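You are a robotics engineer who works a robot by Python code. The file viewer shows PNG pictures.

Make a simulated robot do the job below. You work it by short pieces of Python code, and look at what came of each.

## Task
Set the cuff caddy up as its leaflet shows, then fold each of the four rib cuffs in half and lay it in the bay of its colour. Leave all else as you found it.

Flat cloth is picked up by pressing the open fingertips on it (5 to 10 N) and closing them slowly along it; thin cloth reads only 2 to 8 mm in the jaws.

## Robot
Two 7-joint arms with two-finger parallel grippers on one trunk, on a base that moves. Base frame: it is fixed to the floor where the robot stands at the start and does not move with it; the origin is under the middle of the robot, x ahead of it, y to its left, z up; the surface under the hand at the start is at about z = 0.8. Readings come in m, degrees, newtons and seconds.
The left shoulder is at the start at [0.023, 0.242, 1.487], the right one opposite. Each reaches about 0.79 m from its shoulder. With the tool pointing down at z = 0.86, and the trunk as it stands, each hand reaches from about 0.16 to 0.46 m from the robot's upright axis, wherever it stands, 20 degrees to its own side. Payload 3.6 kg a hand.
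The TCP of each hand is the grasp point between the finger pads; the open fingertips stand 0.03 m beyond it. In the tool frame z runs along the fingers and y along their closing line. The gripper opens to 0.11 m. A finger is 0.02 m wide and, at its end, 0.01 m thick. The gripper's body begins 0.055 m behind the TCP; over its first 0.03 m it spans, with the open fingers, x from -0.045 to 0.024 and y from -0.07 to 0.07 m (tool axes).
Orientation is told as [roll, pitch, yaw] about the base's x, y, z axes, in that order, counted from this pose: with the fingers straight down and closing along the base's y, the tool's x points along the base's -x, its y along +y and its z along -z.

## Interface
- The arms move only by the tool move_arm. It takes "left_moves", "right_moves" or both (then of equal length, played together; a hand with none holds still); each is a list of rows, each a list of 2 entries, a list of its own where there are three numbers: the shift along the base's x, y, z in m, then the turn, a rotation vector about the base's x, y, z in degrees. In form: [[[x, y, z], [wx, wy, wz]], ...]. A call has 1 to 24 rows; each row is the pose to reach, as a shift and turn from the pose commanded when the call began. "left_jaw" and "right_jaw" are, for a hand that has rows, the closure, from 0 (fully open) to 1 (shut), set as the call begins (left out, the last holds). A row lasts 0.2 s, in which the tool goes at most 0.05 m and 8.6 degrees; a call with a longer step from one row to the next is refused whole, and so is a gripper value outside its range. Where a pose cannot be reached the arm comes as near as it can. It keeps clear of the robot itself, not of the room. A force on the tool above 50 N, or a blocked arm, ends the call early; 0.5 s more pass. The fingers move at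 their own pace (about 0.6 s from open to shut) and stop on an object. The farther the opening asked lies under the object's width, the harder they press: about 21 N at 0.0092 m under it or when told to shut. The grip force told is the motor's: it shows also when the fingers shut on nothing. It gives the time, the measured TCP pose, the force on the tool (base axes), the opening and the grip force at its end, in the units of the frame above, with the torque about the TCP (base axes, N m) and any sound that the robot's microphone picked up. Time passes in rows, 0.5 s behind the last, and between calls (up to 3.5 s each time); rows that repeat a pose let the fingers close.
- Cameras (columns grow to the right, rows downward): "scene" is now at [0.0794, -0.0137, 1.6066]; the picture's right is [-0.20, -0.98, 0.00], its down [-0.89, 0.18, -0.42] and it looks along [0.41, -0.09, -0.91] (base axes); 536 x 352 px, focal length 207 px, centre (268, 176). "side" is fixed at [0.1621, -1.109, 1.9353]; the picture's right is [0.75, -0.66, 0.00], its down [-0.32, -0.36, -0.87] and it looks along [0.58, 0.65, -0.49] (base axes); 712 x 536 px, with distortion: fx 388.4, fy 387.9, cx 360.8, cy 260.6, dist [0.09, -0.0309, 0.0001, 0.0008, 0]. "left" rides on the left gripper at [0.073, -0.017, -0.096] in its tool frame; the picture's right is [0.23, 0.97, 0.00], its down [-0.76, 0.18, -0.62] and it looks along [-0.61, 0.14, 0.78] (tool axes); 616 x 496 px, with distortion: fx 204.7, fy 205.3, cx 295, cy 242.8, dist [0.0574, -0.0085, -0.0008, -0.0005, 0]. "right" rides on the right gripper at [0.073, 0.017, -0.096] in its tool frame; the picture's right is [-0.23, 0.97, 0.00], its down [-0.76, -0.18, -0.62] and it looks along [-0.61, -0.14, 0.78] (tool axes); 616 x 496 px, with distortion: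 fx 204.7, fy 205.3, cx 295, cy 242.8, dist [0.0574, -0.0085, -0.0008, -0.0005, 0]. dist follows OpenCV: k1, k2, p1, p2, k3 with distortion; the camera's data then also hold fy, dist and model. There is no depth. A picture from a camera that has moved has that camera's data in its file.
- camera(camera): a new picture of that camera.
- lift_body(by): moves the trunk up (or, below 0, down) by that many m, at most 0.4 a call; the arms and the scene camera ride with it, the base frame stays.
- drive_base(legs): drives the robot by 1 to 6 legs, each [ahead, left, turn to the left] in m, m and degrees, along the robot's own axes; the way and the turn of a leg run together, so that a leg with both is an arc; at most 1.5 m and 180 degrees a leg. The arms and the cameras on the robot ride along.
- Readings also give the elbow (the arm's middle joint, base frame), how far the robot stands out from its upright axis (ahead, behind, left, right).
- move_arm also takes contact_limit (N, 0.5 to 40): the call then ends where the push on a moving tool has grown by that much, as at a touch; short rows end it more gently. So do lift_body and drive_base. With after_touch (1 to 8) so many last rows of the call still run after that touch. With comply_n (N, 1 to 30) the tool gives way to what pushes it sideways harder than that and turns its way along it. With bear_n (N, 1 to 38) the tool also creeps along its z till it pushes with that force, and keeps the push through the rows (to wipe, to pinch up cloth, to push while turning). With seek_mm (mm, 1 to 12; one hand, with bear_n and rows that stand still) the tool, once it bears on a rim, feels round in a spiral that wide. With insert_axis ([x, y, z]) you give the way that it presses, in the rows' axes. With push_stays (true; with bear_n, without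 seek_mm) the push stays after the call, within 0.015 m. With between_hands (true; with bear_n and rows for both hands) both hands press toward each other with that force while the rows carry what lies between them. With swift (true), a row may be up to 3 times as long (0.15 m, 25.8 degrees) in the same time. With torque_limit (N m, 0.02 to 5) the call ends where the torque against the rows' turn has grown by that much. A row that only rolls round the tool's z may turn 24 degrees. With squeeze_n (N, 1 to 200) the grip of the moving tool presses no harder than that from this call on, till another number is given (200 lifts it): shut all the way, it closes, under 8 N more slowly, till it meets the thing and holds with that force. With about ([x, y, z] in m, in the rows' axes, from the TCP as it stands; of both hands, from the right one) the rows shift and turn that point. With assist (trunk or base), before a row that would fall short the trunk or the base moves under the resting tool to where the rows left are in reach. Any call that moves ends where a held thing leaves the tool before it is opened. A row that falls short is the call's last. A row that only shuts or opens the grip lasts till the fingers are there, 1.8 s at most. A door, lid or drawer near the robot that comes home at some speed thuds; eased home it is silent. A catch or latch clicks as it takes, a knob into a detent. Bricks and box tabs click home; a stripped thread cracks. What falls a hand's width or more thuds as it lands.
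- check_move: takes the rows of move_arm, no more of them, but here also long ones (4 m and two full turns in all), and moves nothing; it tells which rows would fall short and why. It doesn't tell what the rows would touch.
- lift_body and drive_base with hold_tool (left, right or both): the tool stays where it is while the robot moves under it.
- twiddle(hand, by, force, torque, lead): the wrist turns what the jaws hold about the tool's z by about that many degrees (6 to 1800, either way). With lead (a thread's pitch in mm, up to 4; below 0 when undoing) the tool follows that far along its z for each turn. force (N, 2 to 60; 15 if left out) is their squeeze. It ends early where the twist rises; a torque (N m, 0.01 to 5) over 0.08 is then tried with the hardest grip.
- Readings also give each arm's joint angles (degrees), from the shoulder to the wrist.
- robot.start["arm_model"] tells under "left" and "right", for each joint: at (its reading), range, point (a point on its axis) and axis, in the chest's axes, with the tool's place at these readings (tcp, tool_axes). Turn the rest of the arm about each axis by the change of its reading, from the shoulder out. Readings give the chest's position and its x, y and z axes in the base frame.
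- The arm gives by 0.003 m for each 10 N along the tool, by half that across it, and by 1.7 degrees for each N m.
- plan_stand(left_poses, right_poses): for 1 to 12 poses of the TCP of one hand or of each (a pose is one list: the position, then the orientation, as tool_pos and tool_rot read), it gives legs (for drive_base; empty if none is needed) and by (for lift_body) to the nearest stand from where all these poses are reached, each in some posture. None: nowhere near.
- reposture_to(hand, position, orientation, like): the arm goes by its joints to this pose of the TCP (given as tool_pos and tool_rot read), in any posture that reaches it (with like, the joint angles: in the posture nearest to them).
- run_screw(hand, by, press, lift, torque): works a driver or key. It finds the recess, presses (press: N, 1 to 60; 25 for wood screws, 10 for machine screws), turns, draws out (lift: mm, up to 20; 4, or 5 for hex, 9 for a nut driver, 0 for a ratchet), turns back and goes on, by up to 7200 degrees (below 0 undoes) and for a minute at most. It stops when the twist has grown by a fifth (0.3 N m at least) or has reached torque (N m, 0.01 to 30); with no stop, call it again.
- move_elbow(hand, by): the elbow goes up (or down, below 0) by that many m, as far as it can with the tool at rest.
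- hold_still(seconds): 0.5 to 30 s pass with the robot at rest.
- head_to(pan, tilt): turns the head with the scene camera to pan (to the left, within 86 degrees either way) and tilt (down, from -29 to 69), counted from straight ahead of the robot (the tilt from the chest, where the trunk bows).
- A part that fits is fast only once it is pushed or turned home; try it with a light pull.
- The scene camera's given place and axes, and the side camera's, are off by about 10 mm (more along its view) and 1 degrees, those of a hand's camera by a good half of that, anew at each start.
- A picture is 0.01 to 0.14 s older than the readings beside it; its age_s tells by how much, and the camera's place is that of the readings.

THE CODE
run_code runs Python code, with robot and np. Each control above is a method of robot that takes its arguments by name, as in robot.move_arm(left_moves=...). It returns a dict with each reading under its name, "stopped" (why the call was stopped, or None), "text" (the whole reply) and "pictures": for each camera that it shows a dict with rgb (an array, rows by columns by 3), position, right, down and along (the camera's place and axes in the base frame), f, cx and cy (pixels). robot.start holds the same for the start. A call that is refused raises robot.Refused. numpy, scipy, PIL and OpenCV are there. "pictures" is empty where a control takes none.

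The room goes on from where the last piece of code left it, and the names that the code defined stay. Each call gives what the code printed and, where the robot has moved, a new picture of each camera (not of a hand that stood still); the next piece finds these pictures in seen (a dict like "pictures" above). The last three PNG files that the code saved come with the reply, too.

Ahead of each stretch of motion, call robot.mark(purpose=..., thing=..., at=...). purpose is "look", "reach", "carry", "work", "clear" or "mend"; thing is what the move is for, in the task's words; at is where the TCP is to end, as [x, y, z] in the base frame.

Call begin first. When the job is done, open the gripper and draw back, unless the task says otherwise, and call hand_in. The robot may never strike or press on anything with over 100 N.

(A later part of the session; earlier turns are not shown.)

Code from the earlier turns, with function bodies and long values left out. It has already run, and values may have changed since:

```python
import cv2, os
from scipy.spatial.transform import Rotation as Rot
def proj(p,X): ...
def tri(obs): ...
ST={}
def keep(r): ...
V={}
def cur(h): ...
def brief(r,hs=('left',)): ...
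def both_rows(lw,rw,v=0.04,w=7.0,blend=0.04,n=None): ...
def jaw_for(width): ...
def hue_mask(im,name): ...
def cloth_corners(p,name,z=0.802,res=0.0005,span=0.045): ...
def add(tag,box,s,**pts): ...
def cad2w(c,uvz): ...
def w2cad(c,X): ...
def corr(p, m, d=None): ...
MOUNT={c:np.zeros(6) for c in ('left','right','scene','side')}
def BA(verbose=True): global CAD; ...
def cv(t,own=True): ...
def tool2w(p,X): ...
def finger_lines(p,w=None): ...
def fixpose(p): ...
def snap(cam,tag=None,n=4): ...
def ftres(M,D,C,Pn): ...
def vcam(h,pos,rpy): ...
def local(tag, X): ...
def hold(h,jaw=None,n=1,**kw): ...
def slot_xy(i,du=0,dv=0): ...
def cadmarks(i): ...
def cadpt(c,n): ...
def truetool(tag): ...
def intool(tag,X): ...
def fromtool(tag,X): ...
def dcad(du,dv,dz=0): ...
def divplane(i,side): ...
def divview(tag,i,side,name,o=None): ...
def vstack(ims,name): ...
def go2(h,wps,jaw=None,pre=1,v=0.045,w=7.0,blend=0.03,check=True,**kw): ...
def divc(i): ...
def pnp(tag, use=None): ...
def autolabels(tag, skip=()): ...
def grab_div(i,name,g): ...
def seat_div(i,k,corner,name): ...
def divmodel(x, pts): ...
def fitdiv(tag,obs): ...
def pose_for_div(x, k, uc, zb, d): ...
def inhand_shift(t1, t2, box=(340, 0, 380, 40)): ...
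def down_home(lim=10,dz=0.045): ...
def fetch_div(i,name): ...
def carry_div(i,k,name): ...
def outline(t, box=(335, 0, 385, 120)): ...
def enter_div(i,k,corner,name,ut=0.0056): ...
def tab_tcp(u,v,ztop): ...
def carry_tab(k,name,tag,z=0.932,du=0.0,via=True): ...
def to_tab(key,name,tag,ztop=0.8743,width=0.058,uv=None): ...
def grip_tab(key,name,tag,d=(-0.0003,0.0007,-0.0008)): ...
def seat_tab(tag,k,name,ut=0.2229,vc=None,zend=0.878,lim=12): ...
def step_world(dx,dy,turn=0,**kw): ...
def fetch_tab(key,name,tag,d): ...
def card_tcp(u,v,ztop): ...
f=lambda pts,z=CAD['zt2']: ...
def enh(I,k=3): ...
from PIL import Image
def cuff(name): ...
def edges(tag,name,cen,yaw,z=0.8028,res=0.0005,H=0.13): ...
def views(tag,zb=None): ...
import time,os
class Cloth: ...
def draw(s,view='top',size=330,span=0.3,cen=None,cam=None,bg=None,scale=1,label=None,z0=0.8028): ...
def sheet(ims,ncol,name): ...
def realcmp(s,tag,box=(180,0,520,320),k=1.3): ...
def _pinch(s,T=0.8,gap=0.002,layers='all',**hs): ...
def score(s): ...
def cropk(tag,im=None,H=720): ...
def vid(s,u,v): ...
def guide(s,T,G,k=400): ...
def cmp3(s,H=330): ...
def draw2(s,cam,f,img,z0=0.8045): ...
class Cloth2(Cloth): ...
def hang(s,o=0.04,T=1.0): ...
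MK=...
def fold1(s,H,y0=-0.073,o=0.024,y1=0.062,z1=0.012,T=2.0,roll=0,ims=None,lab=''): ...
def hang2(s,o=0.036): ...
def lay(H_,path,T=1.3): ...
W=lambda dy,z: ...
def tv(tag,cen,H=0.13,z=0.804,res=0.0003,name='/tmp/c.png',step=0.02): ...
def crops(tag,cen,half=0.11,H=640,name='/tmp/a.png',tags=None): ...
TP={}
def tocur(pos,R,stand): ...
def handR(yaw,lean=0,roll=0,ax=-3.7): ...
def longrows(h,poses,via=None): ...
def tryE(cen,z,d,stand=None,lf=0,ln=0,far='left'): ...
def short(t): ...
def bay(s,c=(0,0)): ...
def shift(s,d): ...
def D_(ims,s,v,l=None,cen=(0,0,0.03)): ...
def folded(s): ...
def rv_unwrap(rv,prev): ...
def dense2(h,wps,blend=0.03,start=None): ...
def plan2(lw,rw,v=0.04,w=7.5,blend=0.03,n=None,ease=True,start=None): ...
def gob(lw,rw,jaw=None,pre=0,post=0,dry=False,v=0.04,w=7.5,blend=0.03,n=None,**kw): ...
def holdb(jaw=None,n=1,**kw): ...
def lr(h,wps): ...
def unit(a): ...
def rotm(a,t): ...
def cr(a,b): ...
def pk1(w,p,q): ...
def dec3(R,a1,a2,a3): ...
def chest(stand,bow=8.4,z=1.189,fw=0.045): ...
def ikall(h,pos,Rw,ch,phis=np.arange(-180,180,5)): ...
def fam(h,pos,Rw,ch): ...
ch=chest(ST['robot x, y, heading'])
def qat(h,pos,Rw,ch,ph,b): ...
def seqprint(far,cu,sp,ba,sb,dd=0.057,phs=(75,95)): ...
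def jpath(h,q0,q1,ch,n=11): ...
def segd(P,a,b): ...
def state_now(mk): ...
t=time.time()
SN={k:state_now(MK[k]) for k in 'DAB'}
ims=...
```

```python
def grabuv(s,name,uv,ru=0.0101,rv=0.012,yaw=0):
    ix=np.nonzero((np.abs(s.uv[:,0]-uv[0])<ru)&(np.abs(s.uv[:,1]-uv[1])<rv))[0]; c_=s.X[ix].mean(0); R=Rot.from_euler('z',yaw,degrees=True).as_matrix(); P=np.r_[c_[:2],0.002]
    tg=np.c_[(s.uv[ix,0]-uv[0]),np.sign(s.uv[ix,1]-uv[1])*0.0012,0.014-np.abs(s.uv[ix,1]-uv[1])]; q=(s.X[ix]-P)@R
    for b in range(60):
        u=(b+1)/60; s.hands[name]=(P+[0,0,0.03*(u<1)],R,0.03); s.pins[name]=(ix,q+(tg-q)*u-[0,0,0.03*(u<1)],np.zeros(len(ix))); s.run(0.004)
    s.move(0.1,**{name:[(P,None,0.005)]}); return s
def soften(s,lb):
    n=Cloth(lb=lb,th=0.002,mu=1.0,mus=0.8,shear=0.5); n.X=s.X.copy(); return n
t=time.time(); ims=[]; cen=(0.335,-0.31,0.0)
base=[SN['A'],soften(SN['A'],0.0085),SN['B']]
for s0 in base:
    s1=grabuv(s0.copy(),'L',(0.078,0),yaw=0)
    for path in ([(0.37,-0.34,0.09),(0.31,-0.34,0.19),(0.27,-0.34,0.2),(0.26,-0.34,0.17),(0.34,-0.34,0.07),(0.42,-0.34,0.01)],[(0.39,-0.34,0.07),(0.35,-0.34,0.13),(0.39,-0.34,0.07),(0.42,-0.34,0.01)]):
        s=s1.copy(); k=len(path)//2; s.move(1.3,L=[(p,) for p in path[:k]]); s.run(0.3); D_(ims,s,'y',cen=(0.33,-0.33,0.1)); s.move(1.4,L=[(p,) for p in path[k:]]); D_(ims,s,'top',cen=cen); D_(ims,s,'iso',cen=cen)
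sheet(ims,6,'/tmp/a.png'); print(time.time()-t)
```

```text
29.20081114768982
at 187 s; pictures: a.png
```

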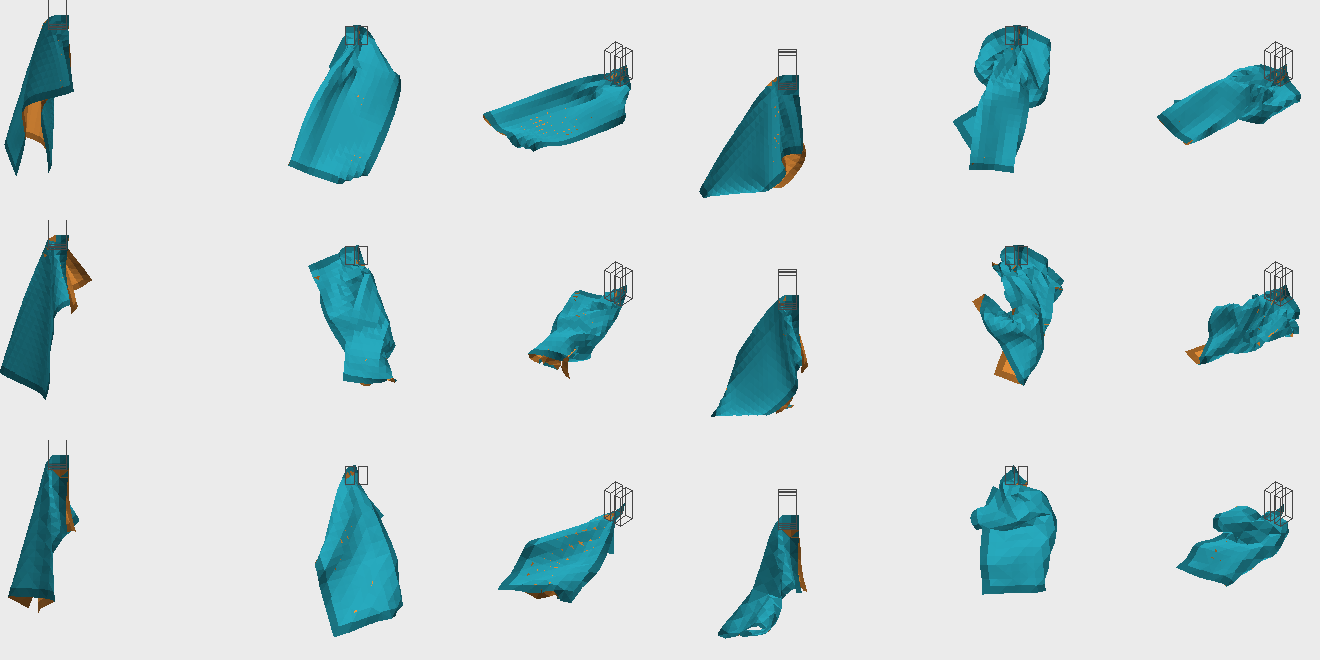

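```python
def grabhere(s,name,uv,r=0.013,yaw=0):
    ix=np.nonzero(np.abs(s.uv-uv).max(1)<r)[0]; c_=s.X[ix].mean(0); R=Rot.from_euler('z',yaw,degrees=True).as_matrix(); P=np.r_[c_[:2],c_[2]+0.003]
    s.hands[name]=(P,R,0.004); s.pins[name]=(ix,(s.X[ix]-P)@R,np.zeros(len(ix))); return P
t=time.time(); ims=[]
for s0 in base:
    s=s0.copy(); P=grabhere(s,'L',(-0.085,0.085),yaw=-93)
    s.move(1.2,L=[(P+[0.01,0.015,0.04],),([0.385,-0.27,0.075],[0,0,-183])]); s.run(0.2); D_(ims,s,'top',cen=cen)
    Q=grabhere(s,'R',(-0.085,-0.085),yaw=0)
    s.move(1.5,L=[([0.41,-0.3,0.12],),([0.418,-0.38,0.2],)],R=[([0.255,-0.3,0.1],),([0.255,-0.375,0.2],)]); s.run(0.4); D_(ims,s,'y',cen=(0.335,-0.38,0.1)); D_(ims,s,'x',cen=(0.335,-0.38,0.1))
    p=[(-0.385,0.165),(-0.27,0.05),(-0.21,0.008)]
    s.move(1.8,L=[([0.418,y-0.005,z],) for y,z in p],R=[([0.255,y+0.005,z],) for y,z in p]); D_(ims,s,'top',cen=cen)
    s.release('L','R'); s.away('L','R',T=0.3); s.run(0.2); D_(ims,s,'top',cen=cen); D_(ims,s,'iso',cen=cen)
sheet(ims,6,'/tmp/a.png'); print(time.time()-t)
for yaw in (-3.7,-50,-94,40,86): print(yaw,qat('right',[0.262,-0.30,0.833],handR(yaw),ch,85,-1))
for yaw in (-94,-140,-184): print(yaw,qat('left',[0.291,-0.269,0.833],handR(yaw),ch,70,-1))
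```

```text
23.989615440368652
-3.7 d0.33 [72, 29, -99, 126, 92, -105, 105] e[0.13, -0.56, 1.06]
-50 d0.33 [72, 29, -99, 126, 92, -105, 152] e[0.13, -0.56, 1.06]
-94 d0.33 [72, 29, -99, 126, 92, -105, -164] e[0.13, -0.56, 1.06]
40 d0.33 [72, 29, -99, 126, 92, -105, 62] e[0.13, -0.56, 1.06]
86 d0.33 [72, 29, -99, 126, 92, -105, 16] e[0.13, -0.56, 1.06]
-94 d0.41 [63, 6, -89, 106, 96, -119, 74] e[0.45, -0.03, 1.01]
-140 d0.41 [63, 6, -89, 106, 96, -119, 28] e[0.45, -0.03, 1.01]
-184 d0.41 [63, 6, -89, 106, 96, -119, -16] e[0.45, -0.03, 1.01]
at 187 s; pictures: a.png
```

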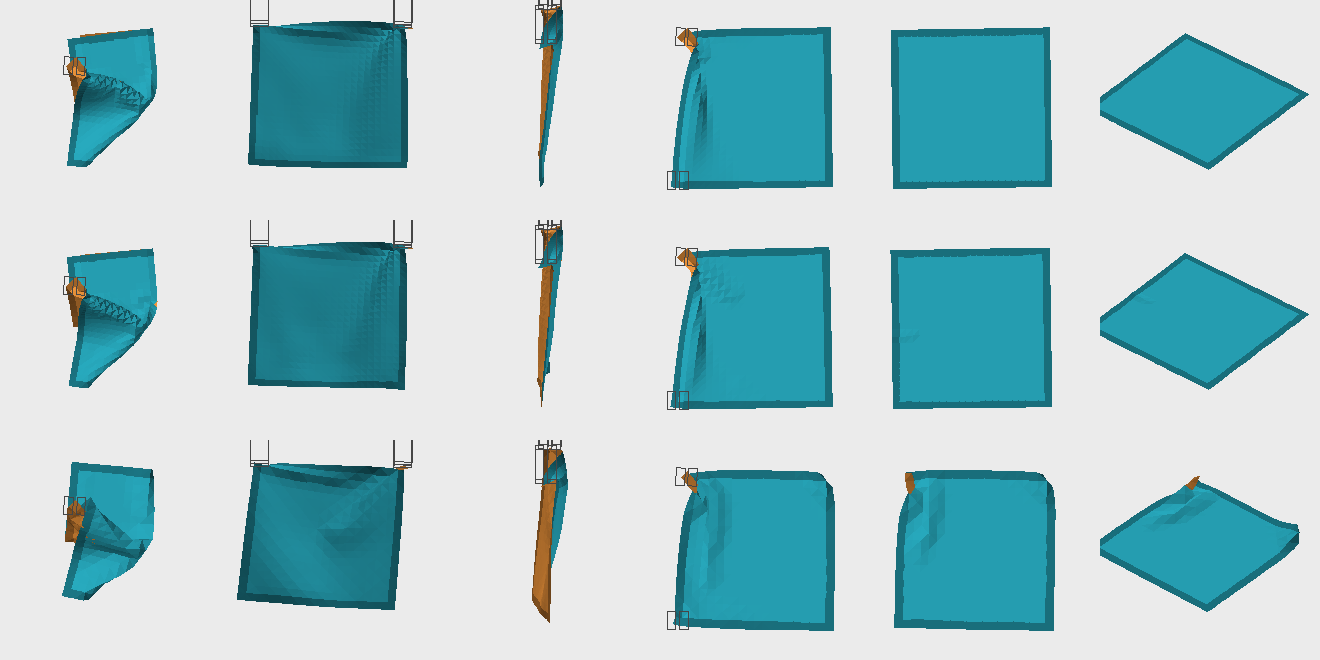

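```python
robot.mark(purpose='mend',thing='teal rib cuff (reach for its near-left corner)',at=[0.291,-0.269,0.833])
r=gob([([0.33,-0.275,0.88],[0,0,-120]),([0.291,-0.268,0.858],[0,0,-93])],None,jaw=jaw_for(0.044),w=12,swift=True)
views('t9'); I=tv('t9',[0.31,-0.29],H=0.075,res=0.00017,step=0.01)
def feet(tag,h,zs=None):
    """where the fingertips will land, drawn into the picture"""
    p=cv(tag,False); P,Rw=cur(h); o=ST[h+'_gripper_width']; im=cv2.resize(V[tag]['rgb'].astype(np.uint8),None,fx=3,fy=3,interpolation=cv2.INTER_CUBIC)
    for z,col in ((P[2]-0.03,(255,255,0)),(0.802,(255,0,0))):
        for sg in (-1,1):
            Q=np.array([[x,sg*(o/2+y),0] for x,y in ((-.01,0),(.01,0),(.01,.01),(-.01,.01))]); Q=Rw.apply(Q)+[P[0],P[1],z]
            cv2.polylines(im,[np.round((proj(p,Q)+0.5)*3).astype(np.int32)],True,col,1)
    return im[150:900,500:1400]
Image.fromarray(feet('t9','left')).save('/tmp/b.png')
```

```text
left pos [0.2887, -0.2649, 0.8579] rot [0.2, 0.3, -93.4] F [0.0, 0.0, -0.6] T [0.02, 0.0, 0.0] w 0.0437 gf 0.2 q [62.8, 6.2, -85.2, 109.5, 101.7, -127.4, 80.4] elb [0.4459, -0.0271, 1.0069]
t 189.7 stopped None chest [0.0836, -0.1014, 1.1898] ["left joints allow a turn about the tool's z of: [260.0, -90.0]"]
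at 190 s; pictures: scene, left, side, a.png, c.png, b.png
```

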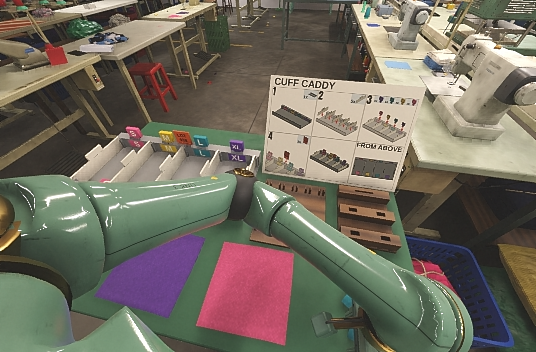

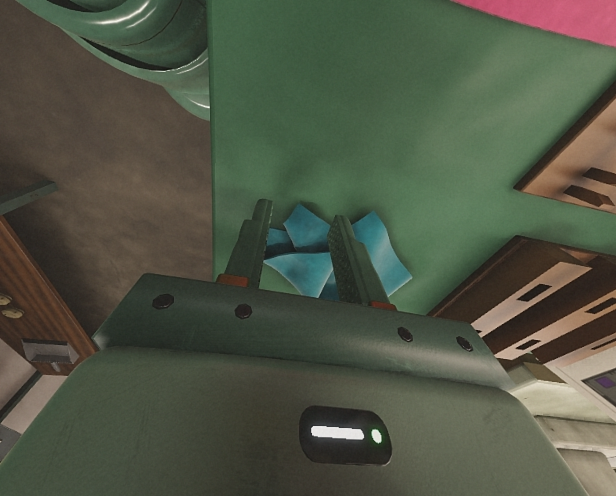

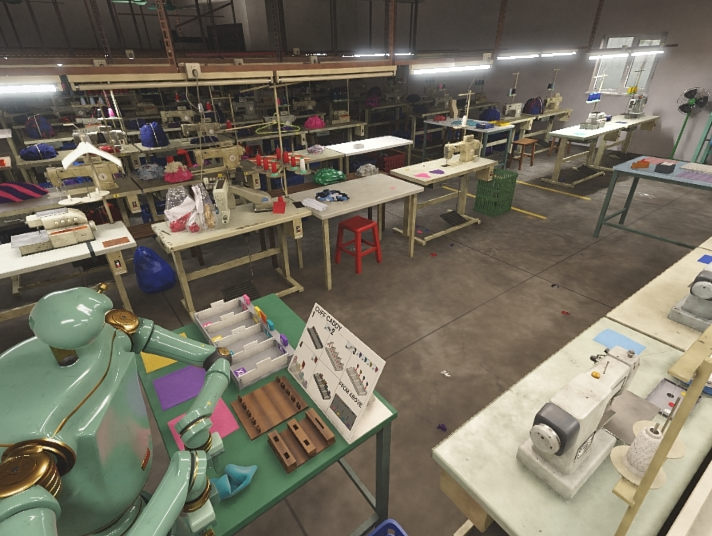

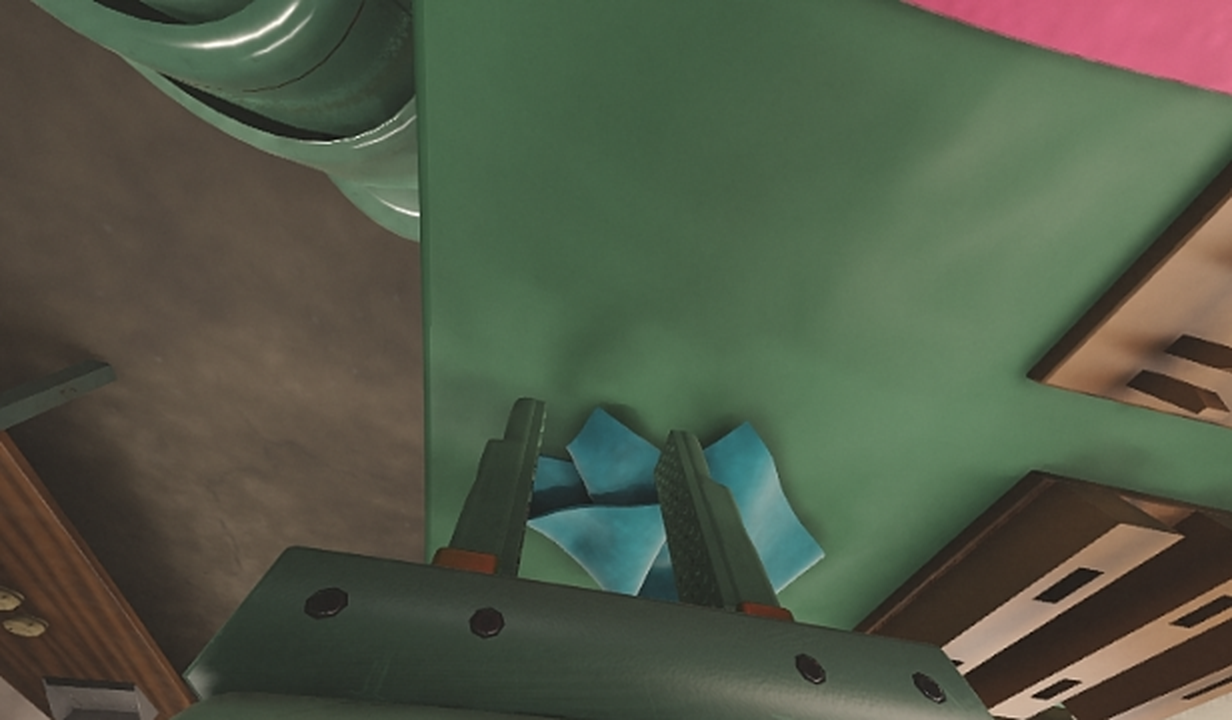

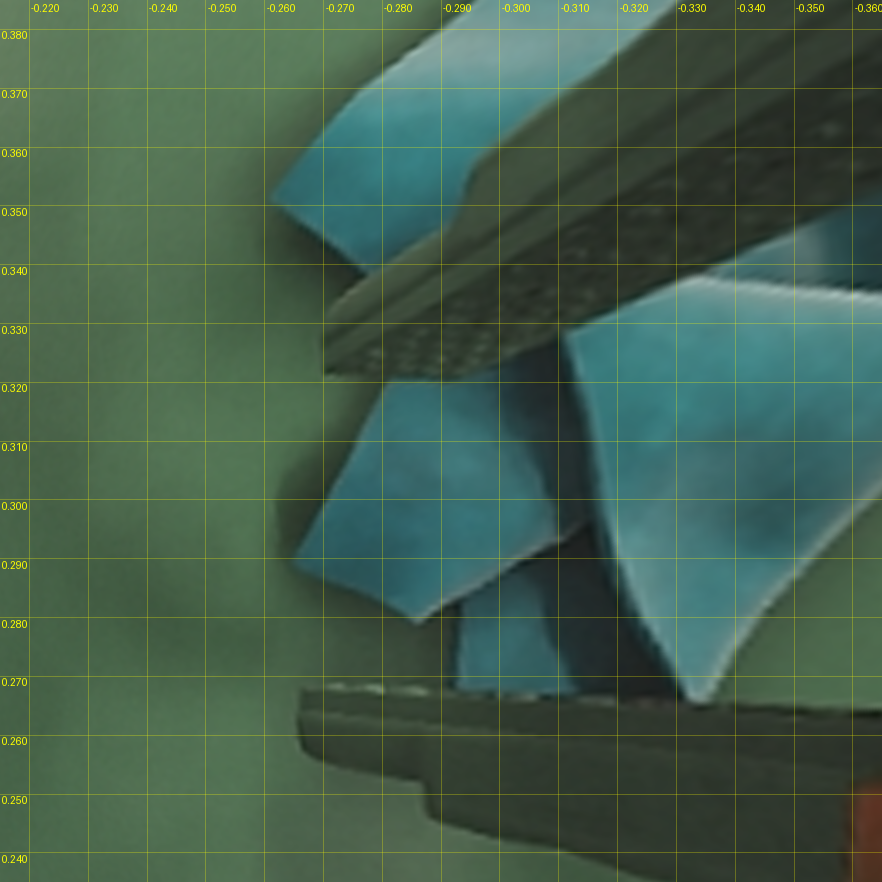

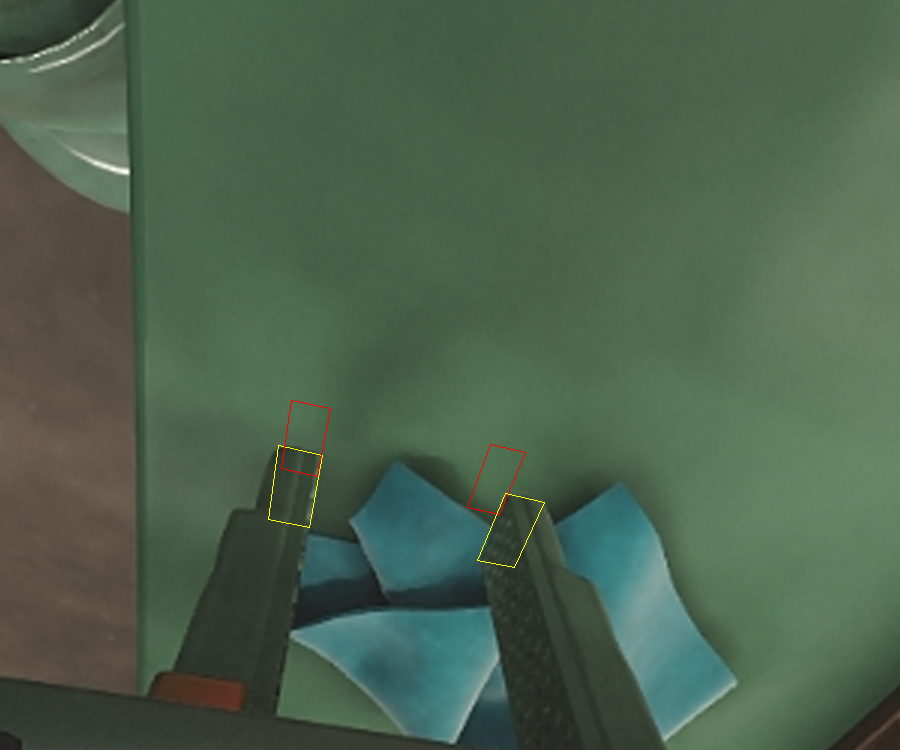

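```python
pl,_=cur('left'); print(pl)
r=gob([([0.294,-0.274,0.845],[0,0,-93.4]),([0.294,-0.2755,0.8365],[0,0,-93.4])],None,v=0.015)
r=hold('left',n=4,bear_n=6)
r=hold('left',jaw=1.0,n=3,bear_n=6,squeeze_n=14)
views('t10')
```

```text
[ 0.2908 -0.2654  0.8578]
left pos [0.2923, -0.2751, 0.8372] rot [0.3, 0.4, -93.3] F [0.9, 1.7, 4.3] T [0.05, -0.11, 0.07] w 0.044 gf 0.1 q [60.0, 5.2, -84.7, 104.8, 96.9, -125.3, 75.5] elb [0.4351, -0.0281, 0.995]
t 190.8 stopped None chest [0.0834, -0.1012, 1.1899] ["left joints allow a turn about the tool's z of: [250.0, -100.0]"]
left pos [0.2925, -0.2752, 0.8372] rot [0.1, 0.3, -93.2] F [0.0, 1.7, 6.3] T [0.07, -0.12, 0.06] w 0.0437 gf 0.1 q [59.9, 5.2, -84.6, 104.8, 96.8, -125.1, 75.2] elb [0.4349, -0.027, 0.9938]
t 191.7 stopped None chest [0.0831, -0.1009, 1.1897] ['left_mean force: [0.81, 1.7, 5.04]', 'right_mean force: [0.35, 0.02, 0.15]', "left joints allow a turn about the tool's z of: [250.0, -100.0]"]
left pos [0.2934, -0.2761, 0.8374] rot [0.2, 0.0, -93.1] F [1.8, -0.3, 6.2] T [0.0, -0.07, 0.02] w 0.0034 gf 13.0 q [59.8, 5.4, -84.5, 105.0, 96.4, -124.7, 75.0] elb [0.436, -0.026, 0.9938]
t 194.1 stopped None chest [0.0835, -0.1014, 1.1896] ['left_mean force: [1.8, -0.16, 6.08]', 'right_mean force: [0.26, 0.17, 0.35]', "left joints allow a turn about the tool's z of: [250.0, -100.0]"]
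at 194 s; pictures: scene, left, side, a.png, b.png
```

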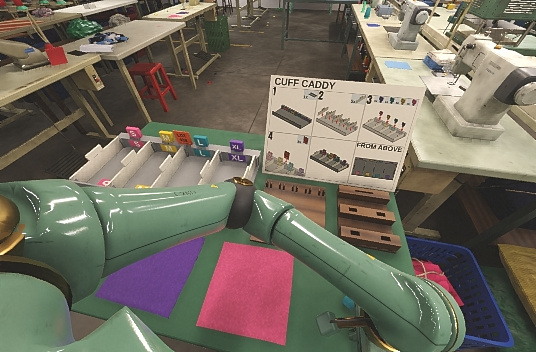

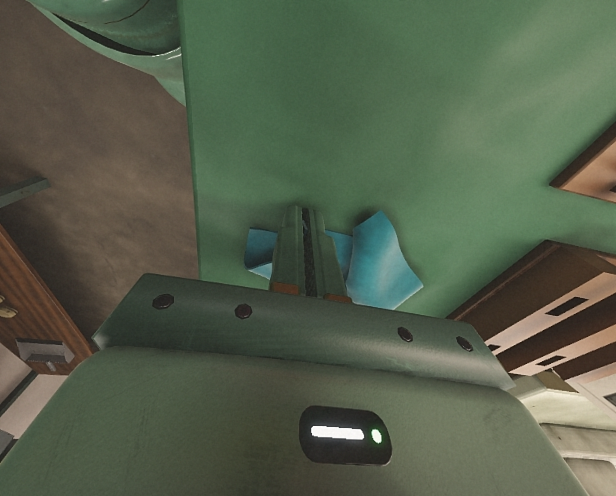

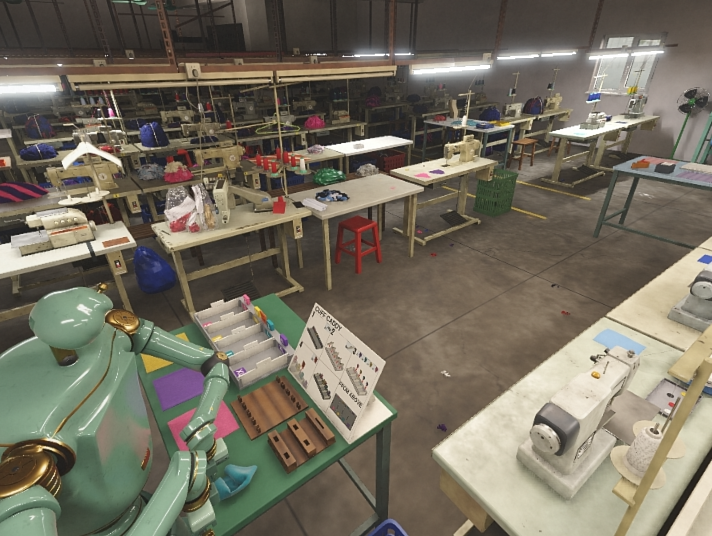

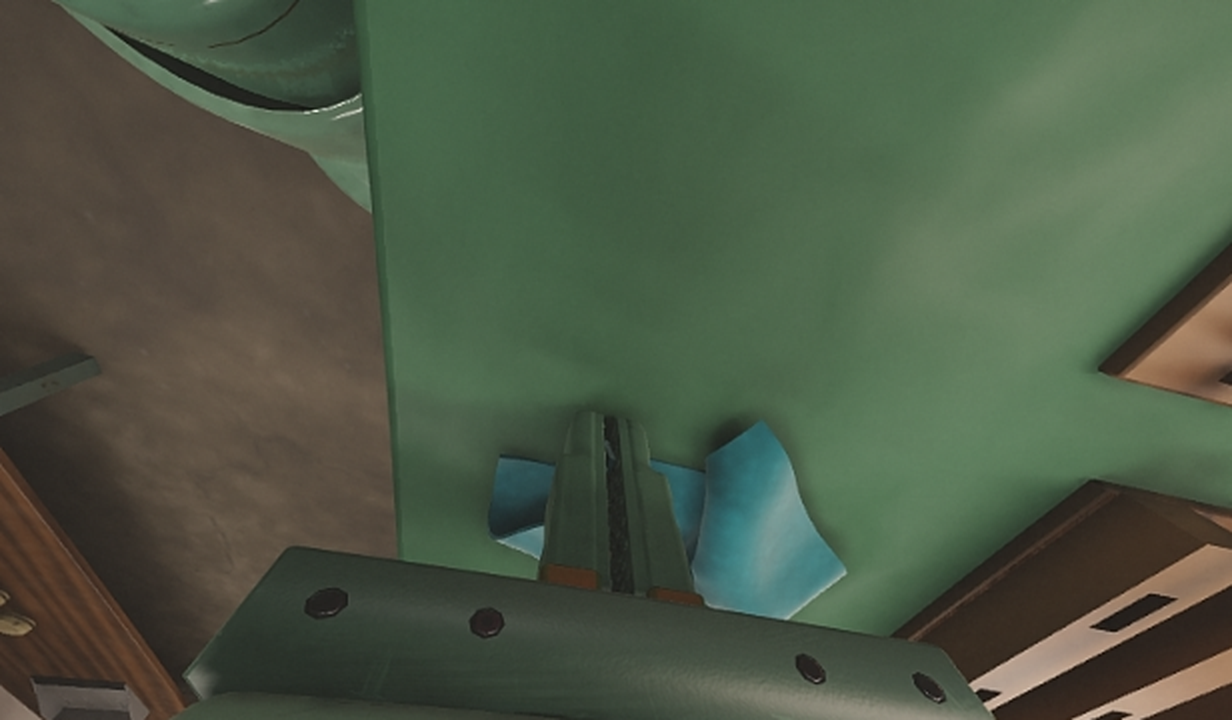

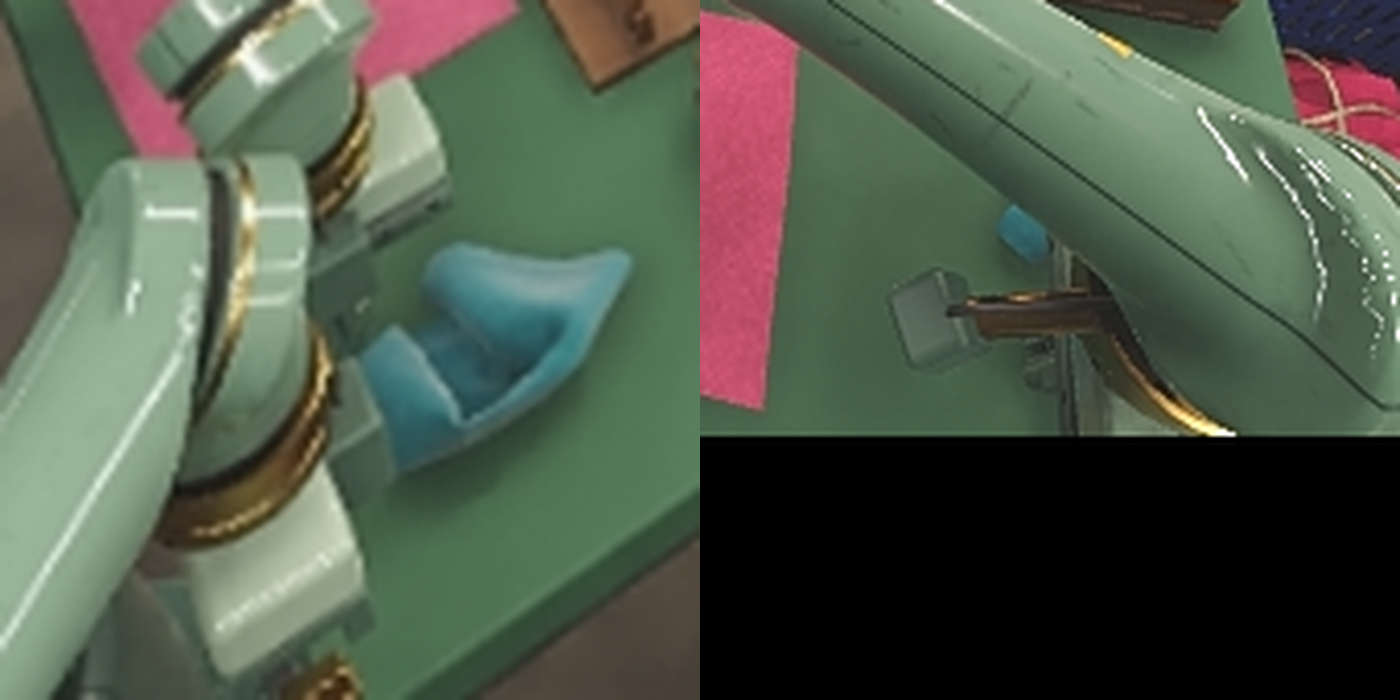

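```python
pl,_=cur('left')
robot.mark(purpose='mend',thing='teal rib cuff (draw its near-left corner out)',at=[0.388,-0.30,0.888])
r=gob([(pl+[0.004,0.006,0.03],[0,0,-97]),([0.345,-0.28,0.89],[0,0,-140]),([0.388,-0.30,0.888],[0,0,-183.5])],None,jaw=1.0,v=0.02,w=8.3,squeeze_n=200)
views('t11'); snap('right','t11r'); crops('t11',[0.32,-0.31,0.81],half=0.1,tags=('t11r','t11s','t11d'),name='/tmp/b.png')
```

```text
left pos [0.3849, -0.2984, 0.8856] rot [-0.1, 0.1, 176.4] F [-0.1, -0.1, 0.0] T [0.01, -0.02, 0.03] w 0.0034 gf 12.2 q [59.2, 5.6, -66.3, 96.8, 105.6, -140.9, -22.8] elb [0.4401, -0.025, 0.9979]
t 197.1 stopped None chest [0.0837, -0.1017, 1.1897] ["left joints allow a turn about the tool's z of: [160.0, -200.0]"]
t11r (371, 69, 568, 266) 3.249
t11s (312, 263, 448, 399) 4.706
t11d (181, 443, 269, 532) 7.231
at 197 s; pictures: scene, left, side, a.png, b.png
```

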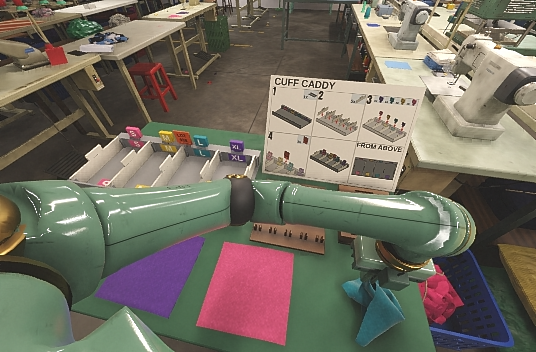

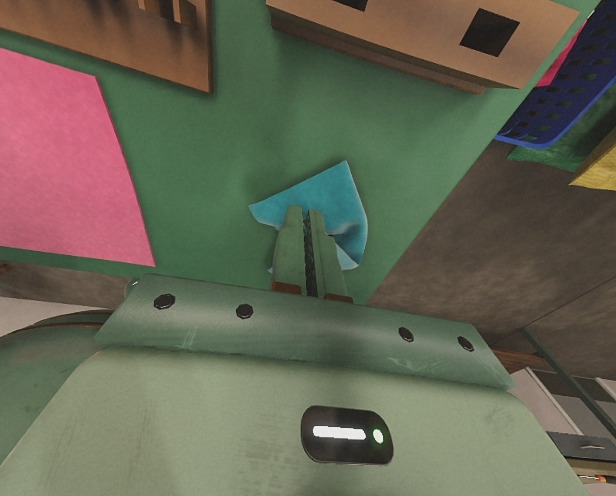

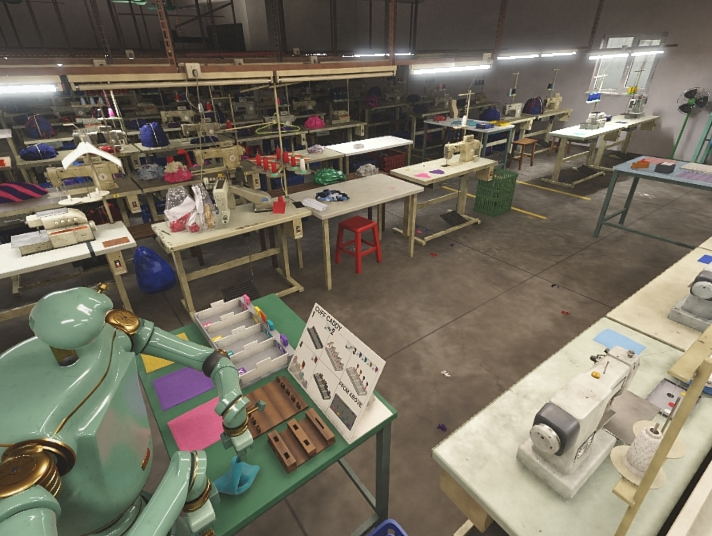

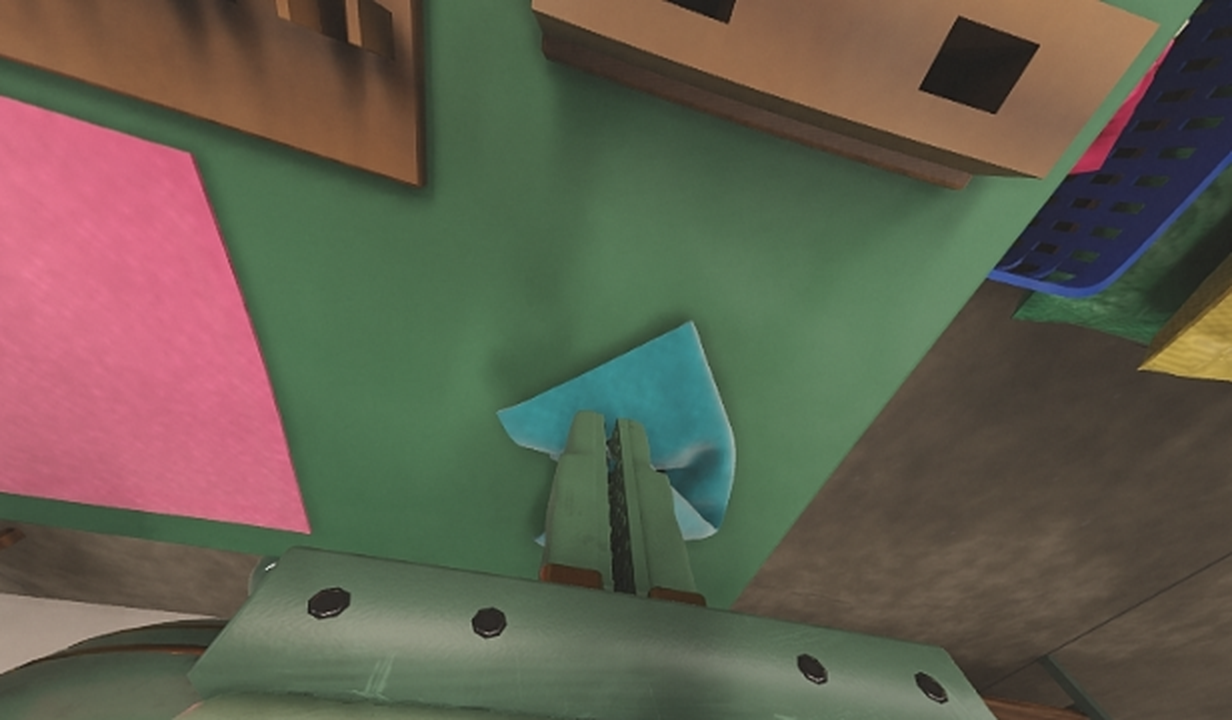

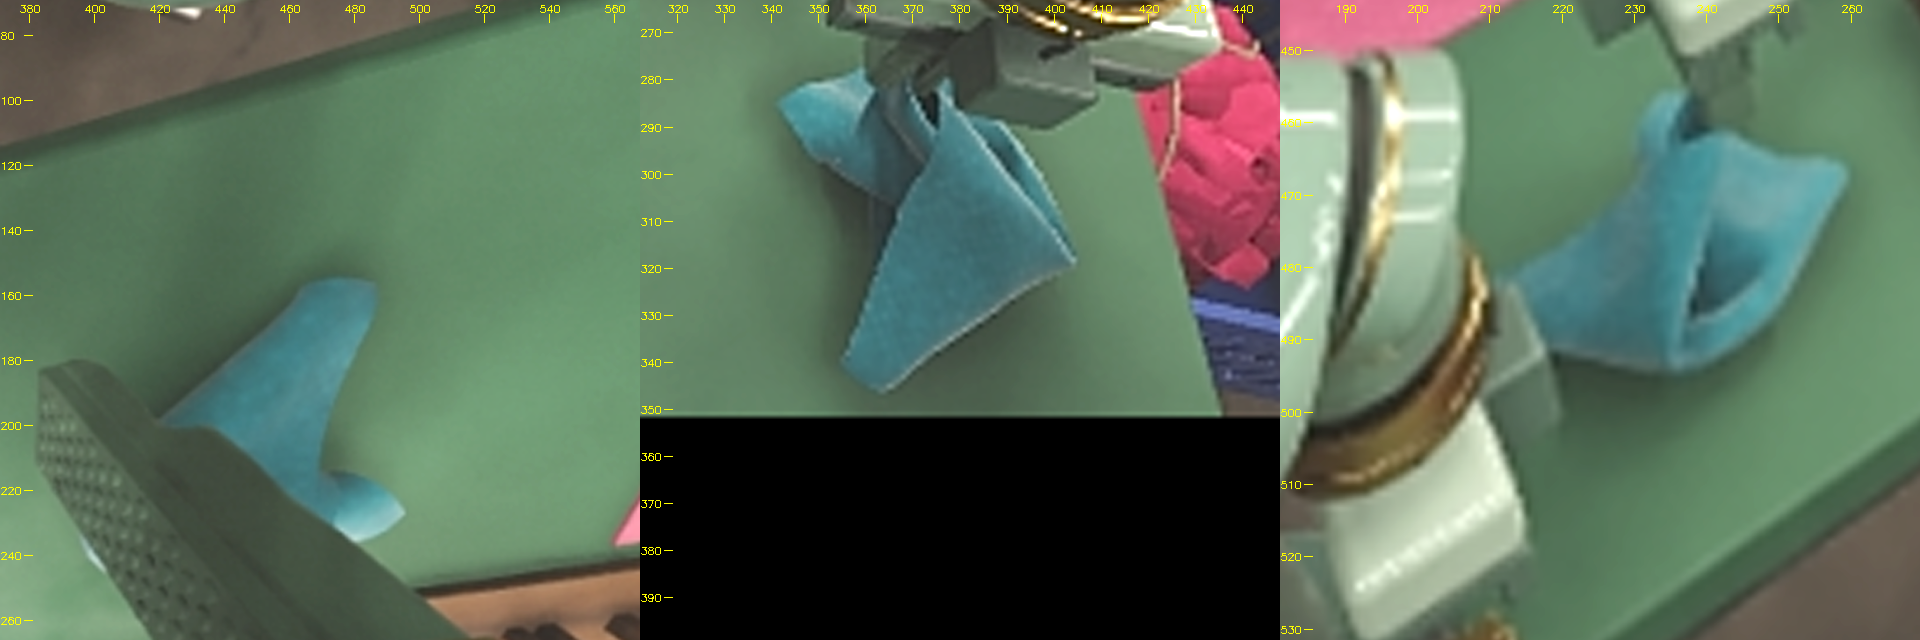

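```python
CR,CS,CD=cv('t11r',False),cv('t11s',False),cv('t11d',False)
for nm,ob in {'corner':[(CR,(487,157.5)),(CS,(355,340.5))],'fold end':[(CR,(466,156)),(CS,(363.5,346.5))],'hinge':[(CS,(404.5,318.5)),(CD,(236,494))],'crease end':[(CS,(376.5,280)),(CD,(241.5,461.5))],'FL':[(CR,(495,227)),(CS,(341.5,285))]}.items():
    X,e=tri([(a,np.array(b,float)) for a,b in ob]); TP[nm]=X; print(nm,np.round(X,4),[v.tolist() for v in e])
for x in (0.27,0.28):
  for yaw,le in ((-3.7,0),(-20,0),(-35,0),(-20,8)):
    Rw=handR(yaw,le); off=Rw.apply([0,0,0.03])-[0,0,0.03]
    print(x,yaw,le,short(robot.check_move(right_moves=lr('right',[([0.25,-0.33,0.90],Rw),(np.array([x,-0.285,0.835])+off,Rw)]))['text']))
tv('t11s',[0.32,-0.3],H=0.075,res=0.00017,step=0.01,z=0.808)
```

```text
corner [ 0.2814 -0.2735  0.8089] [[-0.0, 0.1], [-0.0, 0.0]]
fold end [ 0.2756 -0.2903  0.8026] [[0.2, -0.4], [0.1, -0.3]]
hinge [ 0.3265 -0.3683  0.8255] [[0.0, 0.2], [0.1, -0.1]]
crease end [ 0.3763 -0.314   0.8609] [[0.3, 1.6], [0.8, -0.8]]
FL [ 0.3712 -0.2536  0.824 ] [[-0.2, 0.4], [-0.1, 0.2]]
0.27 -3.7 0 OK
0.27 -20 0 OK
0.27 -35 0 OK
0.27 -20 8 OK
0.28 -3.7 0 OK
0.28 -20 0 OK
0.28 -35 0 OK
0.28 -20 8 OK
at 197 s; pictures: scene, side, c.png
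```

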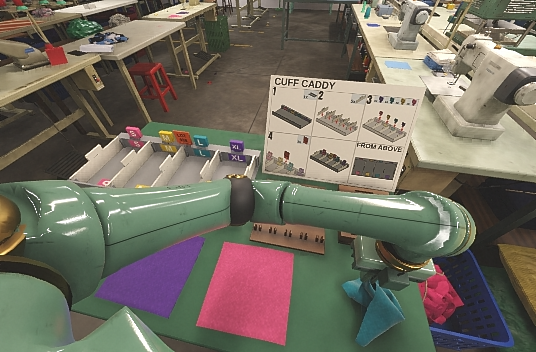

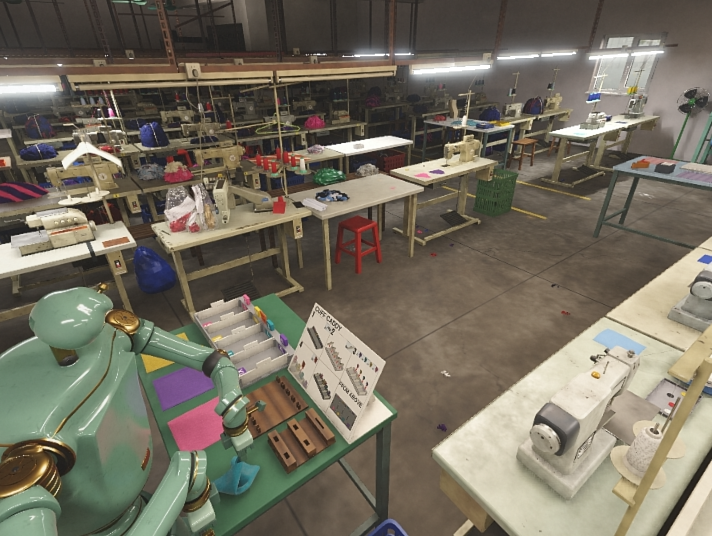

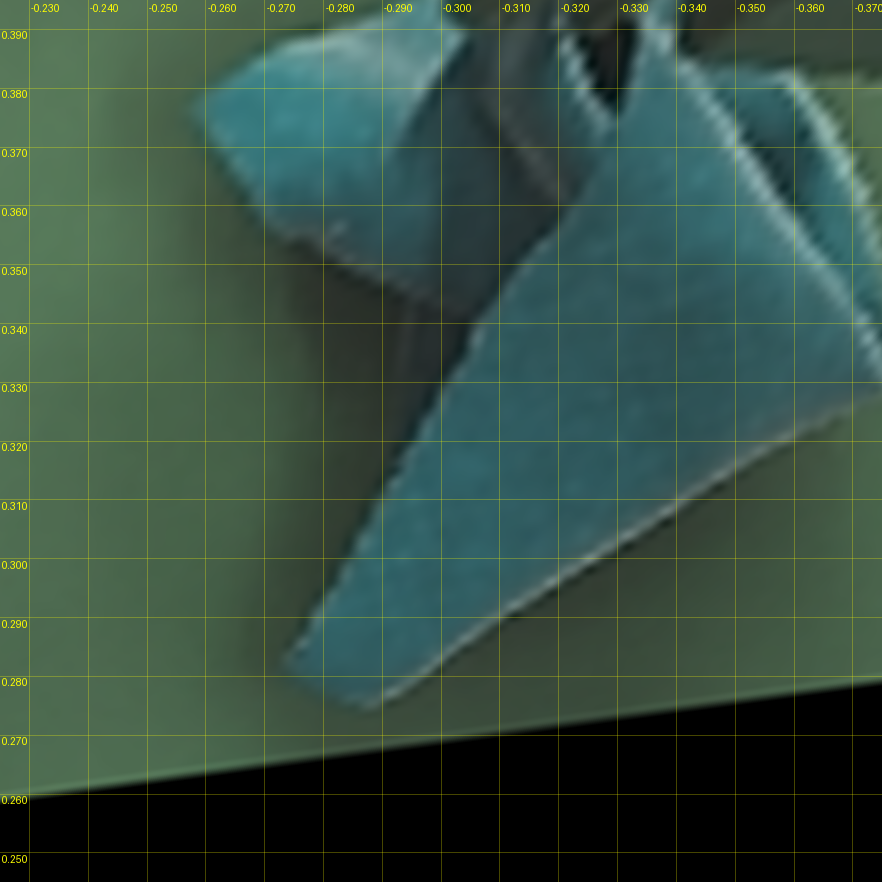

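```python
robot.mark(purpose='mend',thing='teal rib cuff (reach for its near-right corner)',at=[0.284,-0.285,0.835])
RW=[([0.255,-0.34,0.915],handR(-28)),([0.279,-0.282,0.862],handR(-38))]
print(short(robot.check_move(right_moves=lr('right',RW+[([0.285,-0.286,0.833],handR(-38))]))['text']))
r=gob(None,RW,jaw=jaw_for(0.045),v=0.04)
q=snap('right','t12r'); print(q['tp'])
Image.fromarray(feet('t12r','right')).save('/tmp/b.png'); tv('t12r',[0.30,-0.29],H=0.06,res=0.00014,step=0.01,z=0.805)
```

```text
OK
right pos [0.2792, -0.2812, 0.8617] rot [-0.1, 0.0, -38.1] F [0.0, -0.5, 0.5] T [0.06, 0.0, -0.01] w 0.045 gf 0.2 q [82.4, 23.1, -103.2, 124.4, 97.5, -99.8, 142.9] elb [0.176, -0.547, 1.099]
t 199.1 stopped None chest [0.0835, -0.1016, 1.1902] ["right joints allow a turn about the tool's z of: [30.0, -320.0]"]
[ 0.2792 -0.2814  0.8617]
at 199 s; pictures: scene, right, side, b.png, c.png
```

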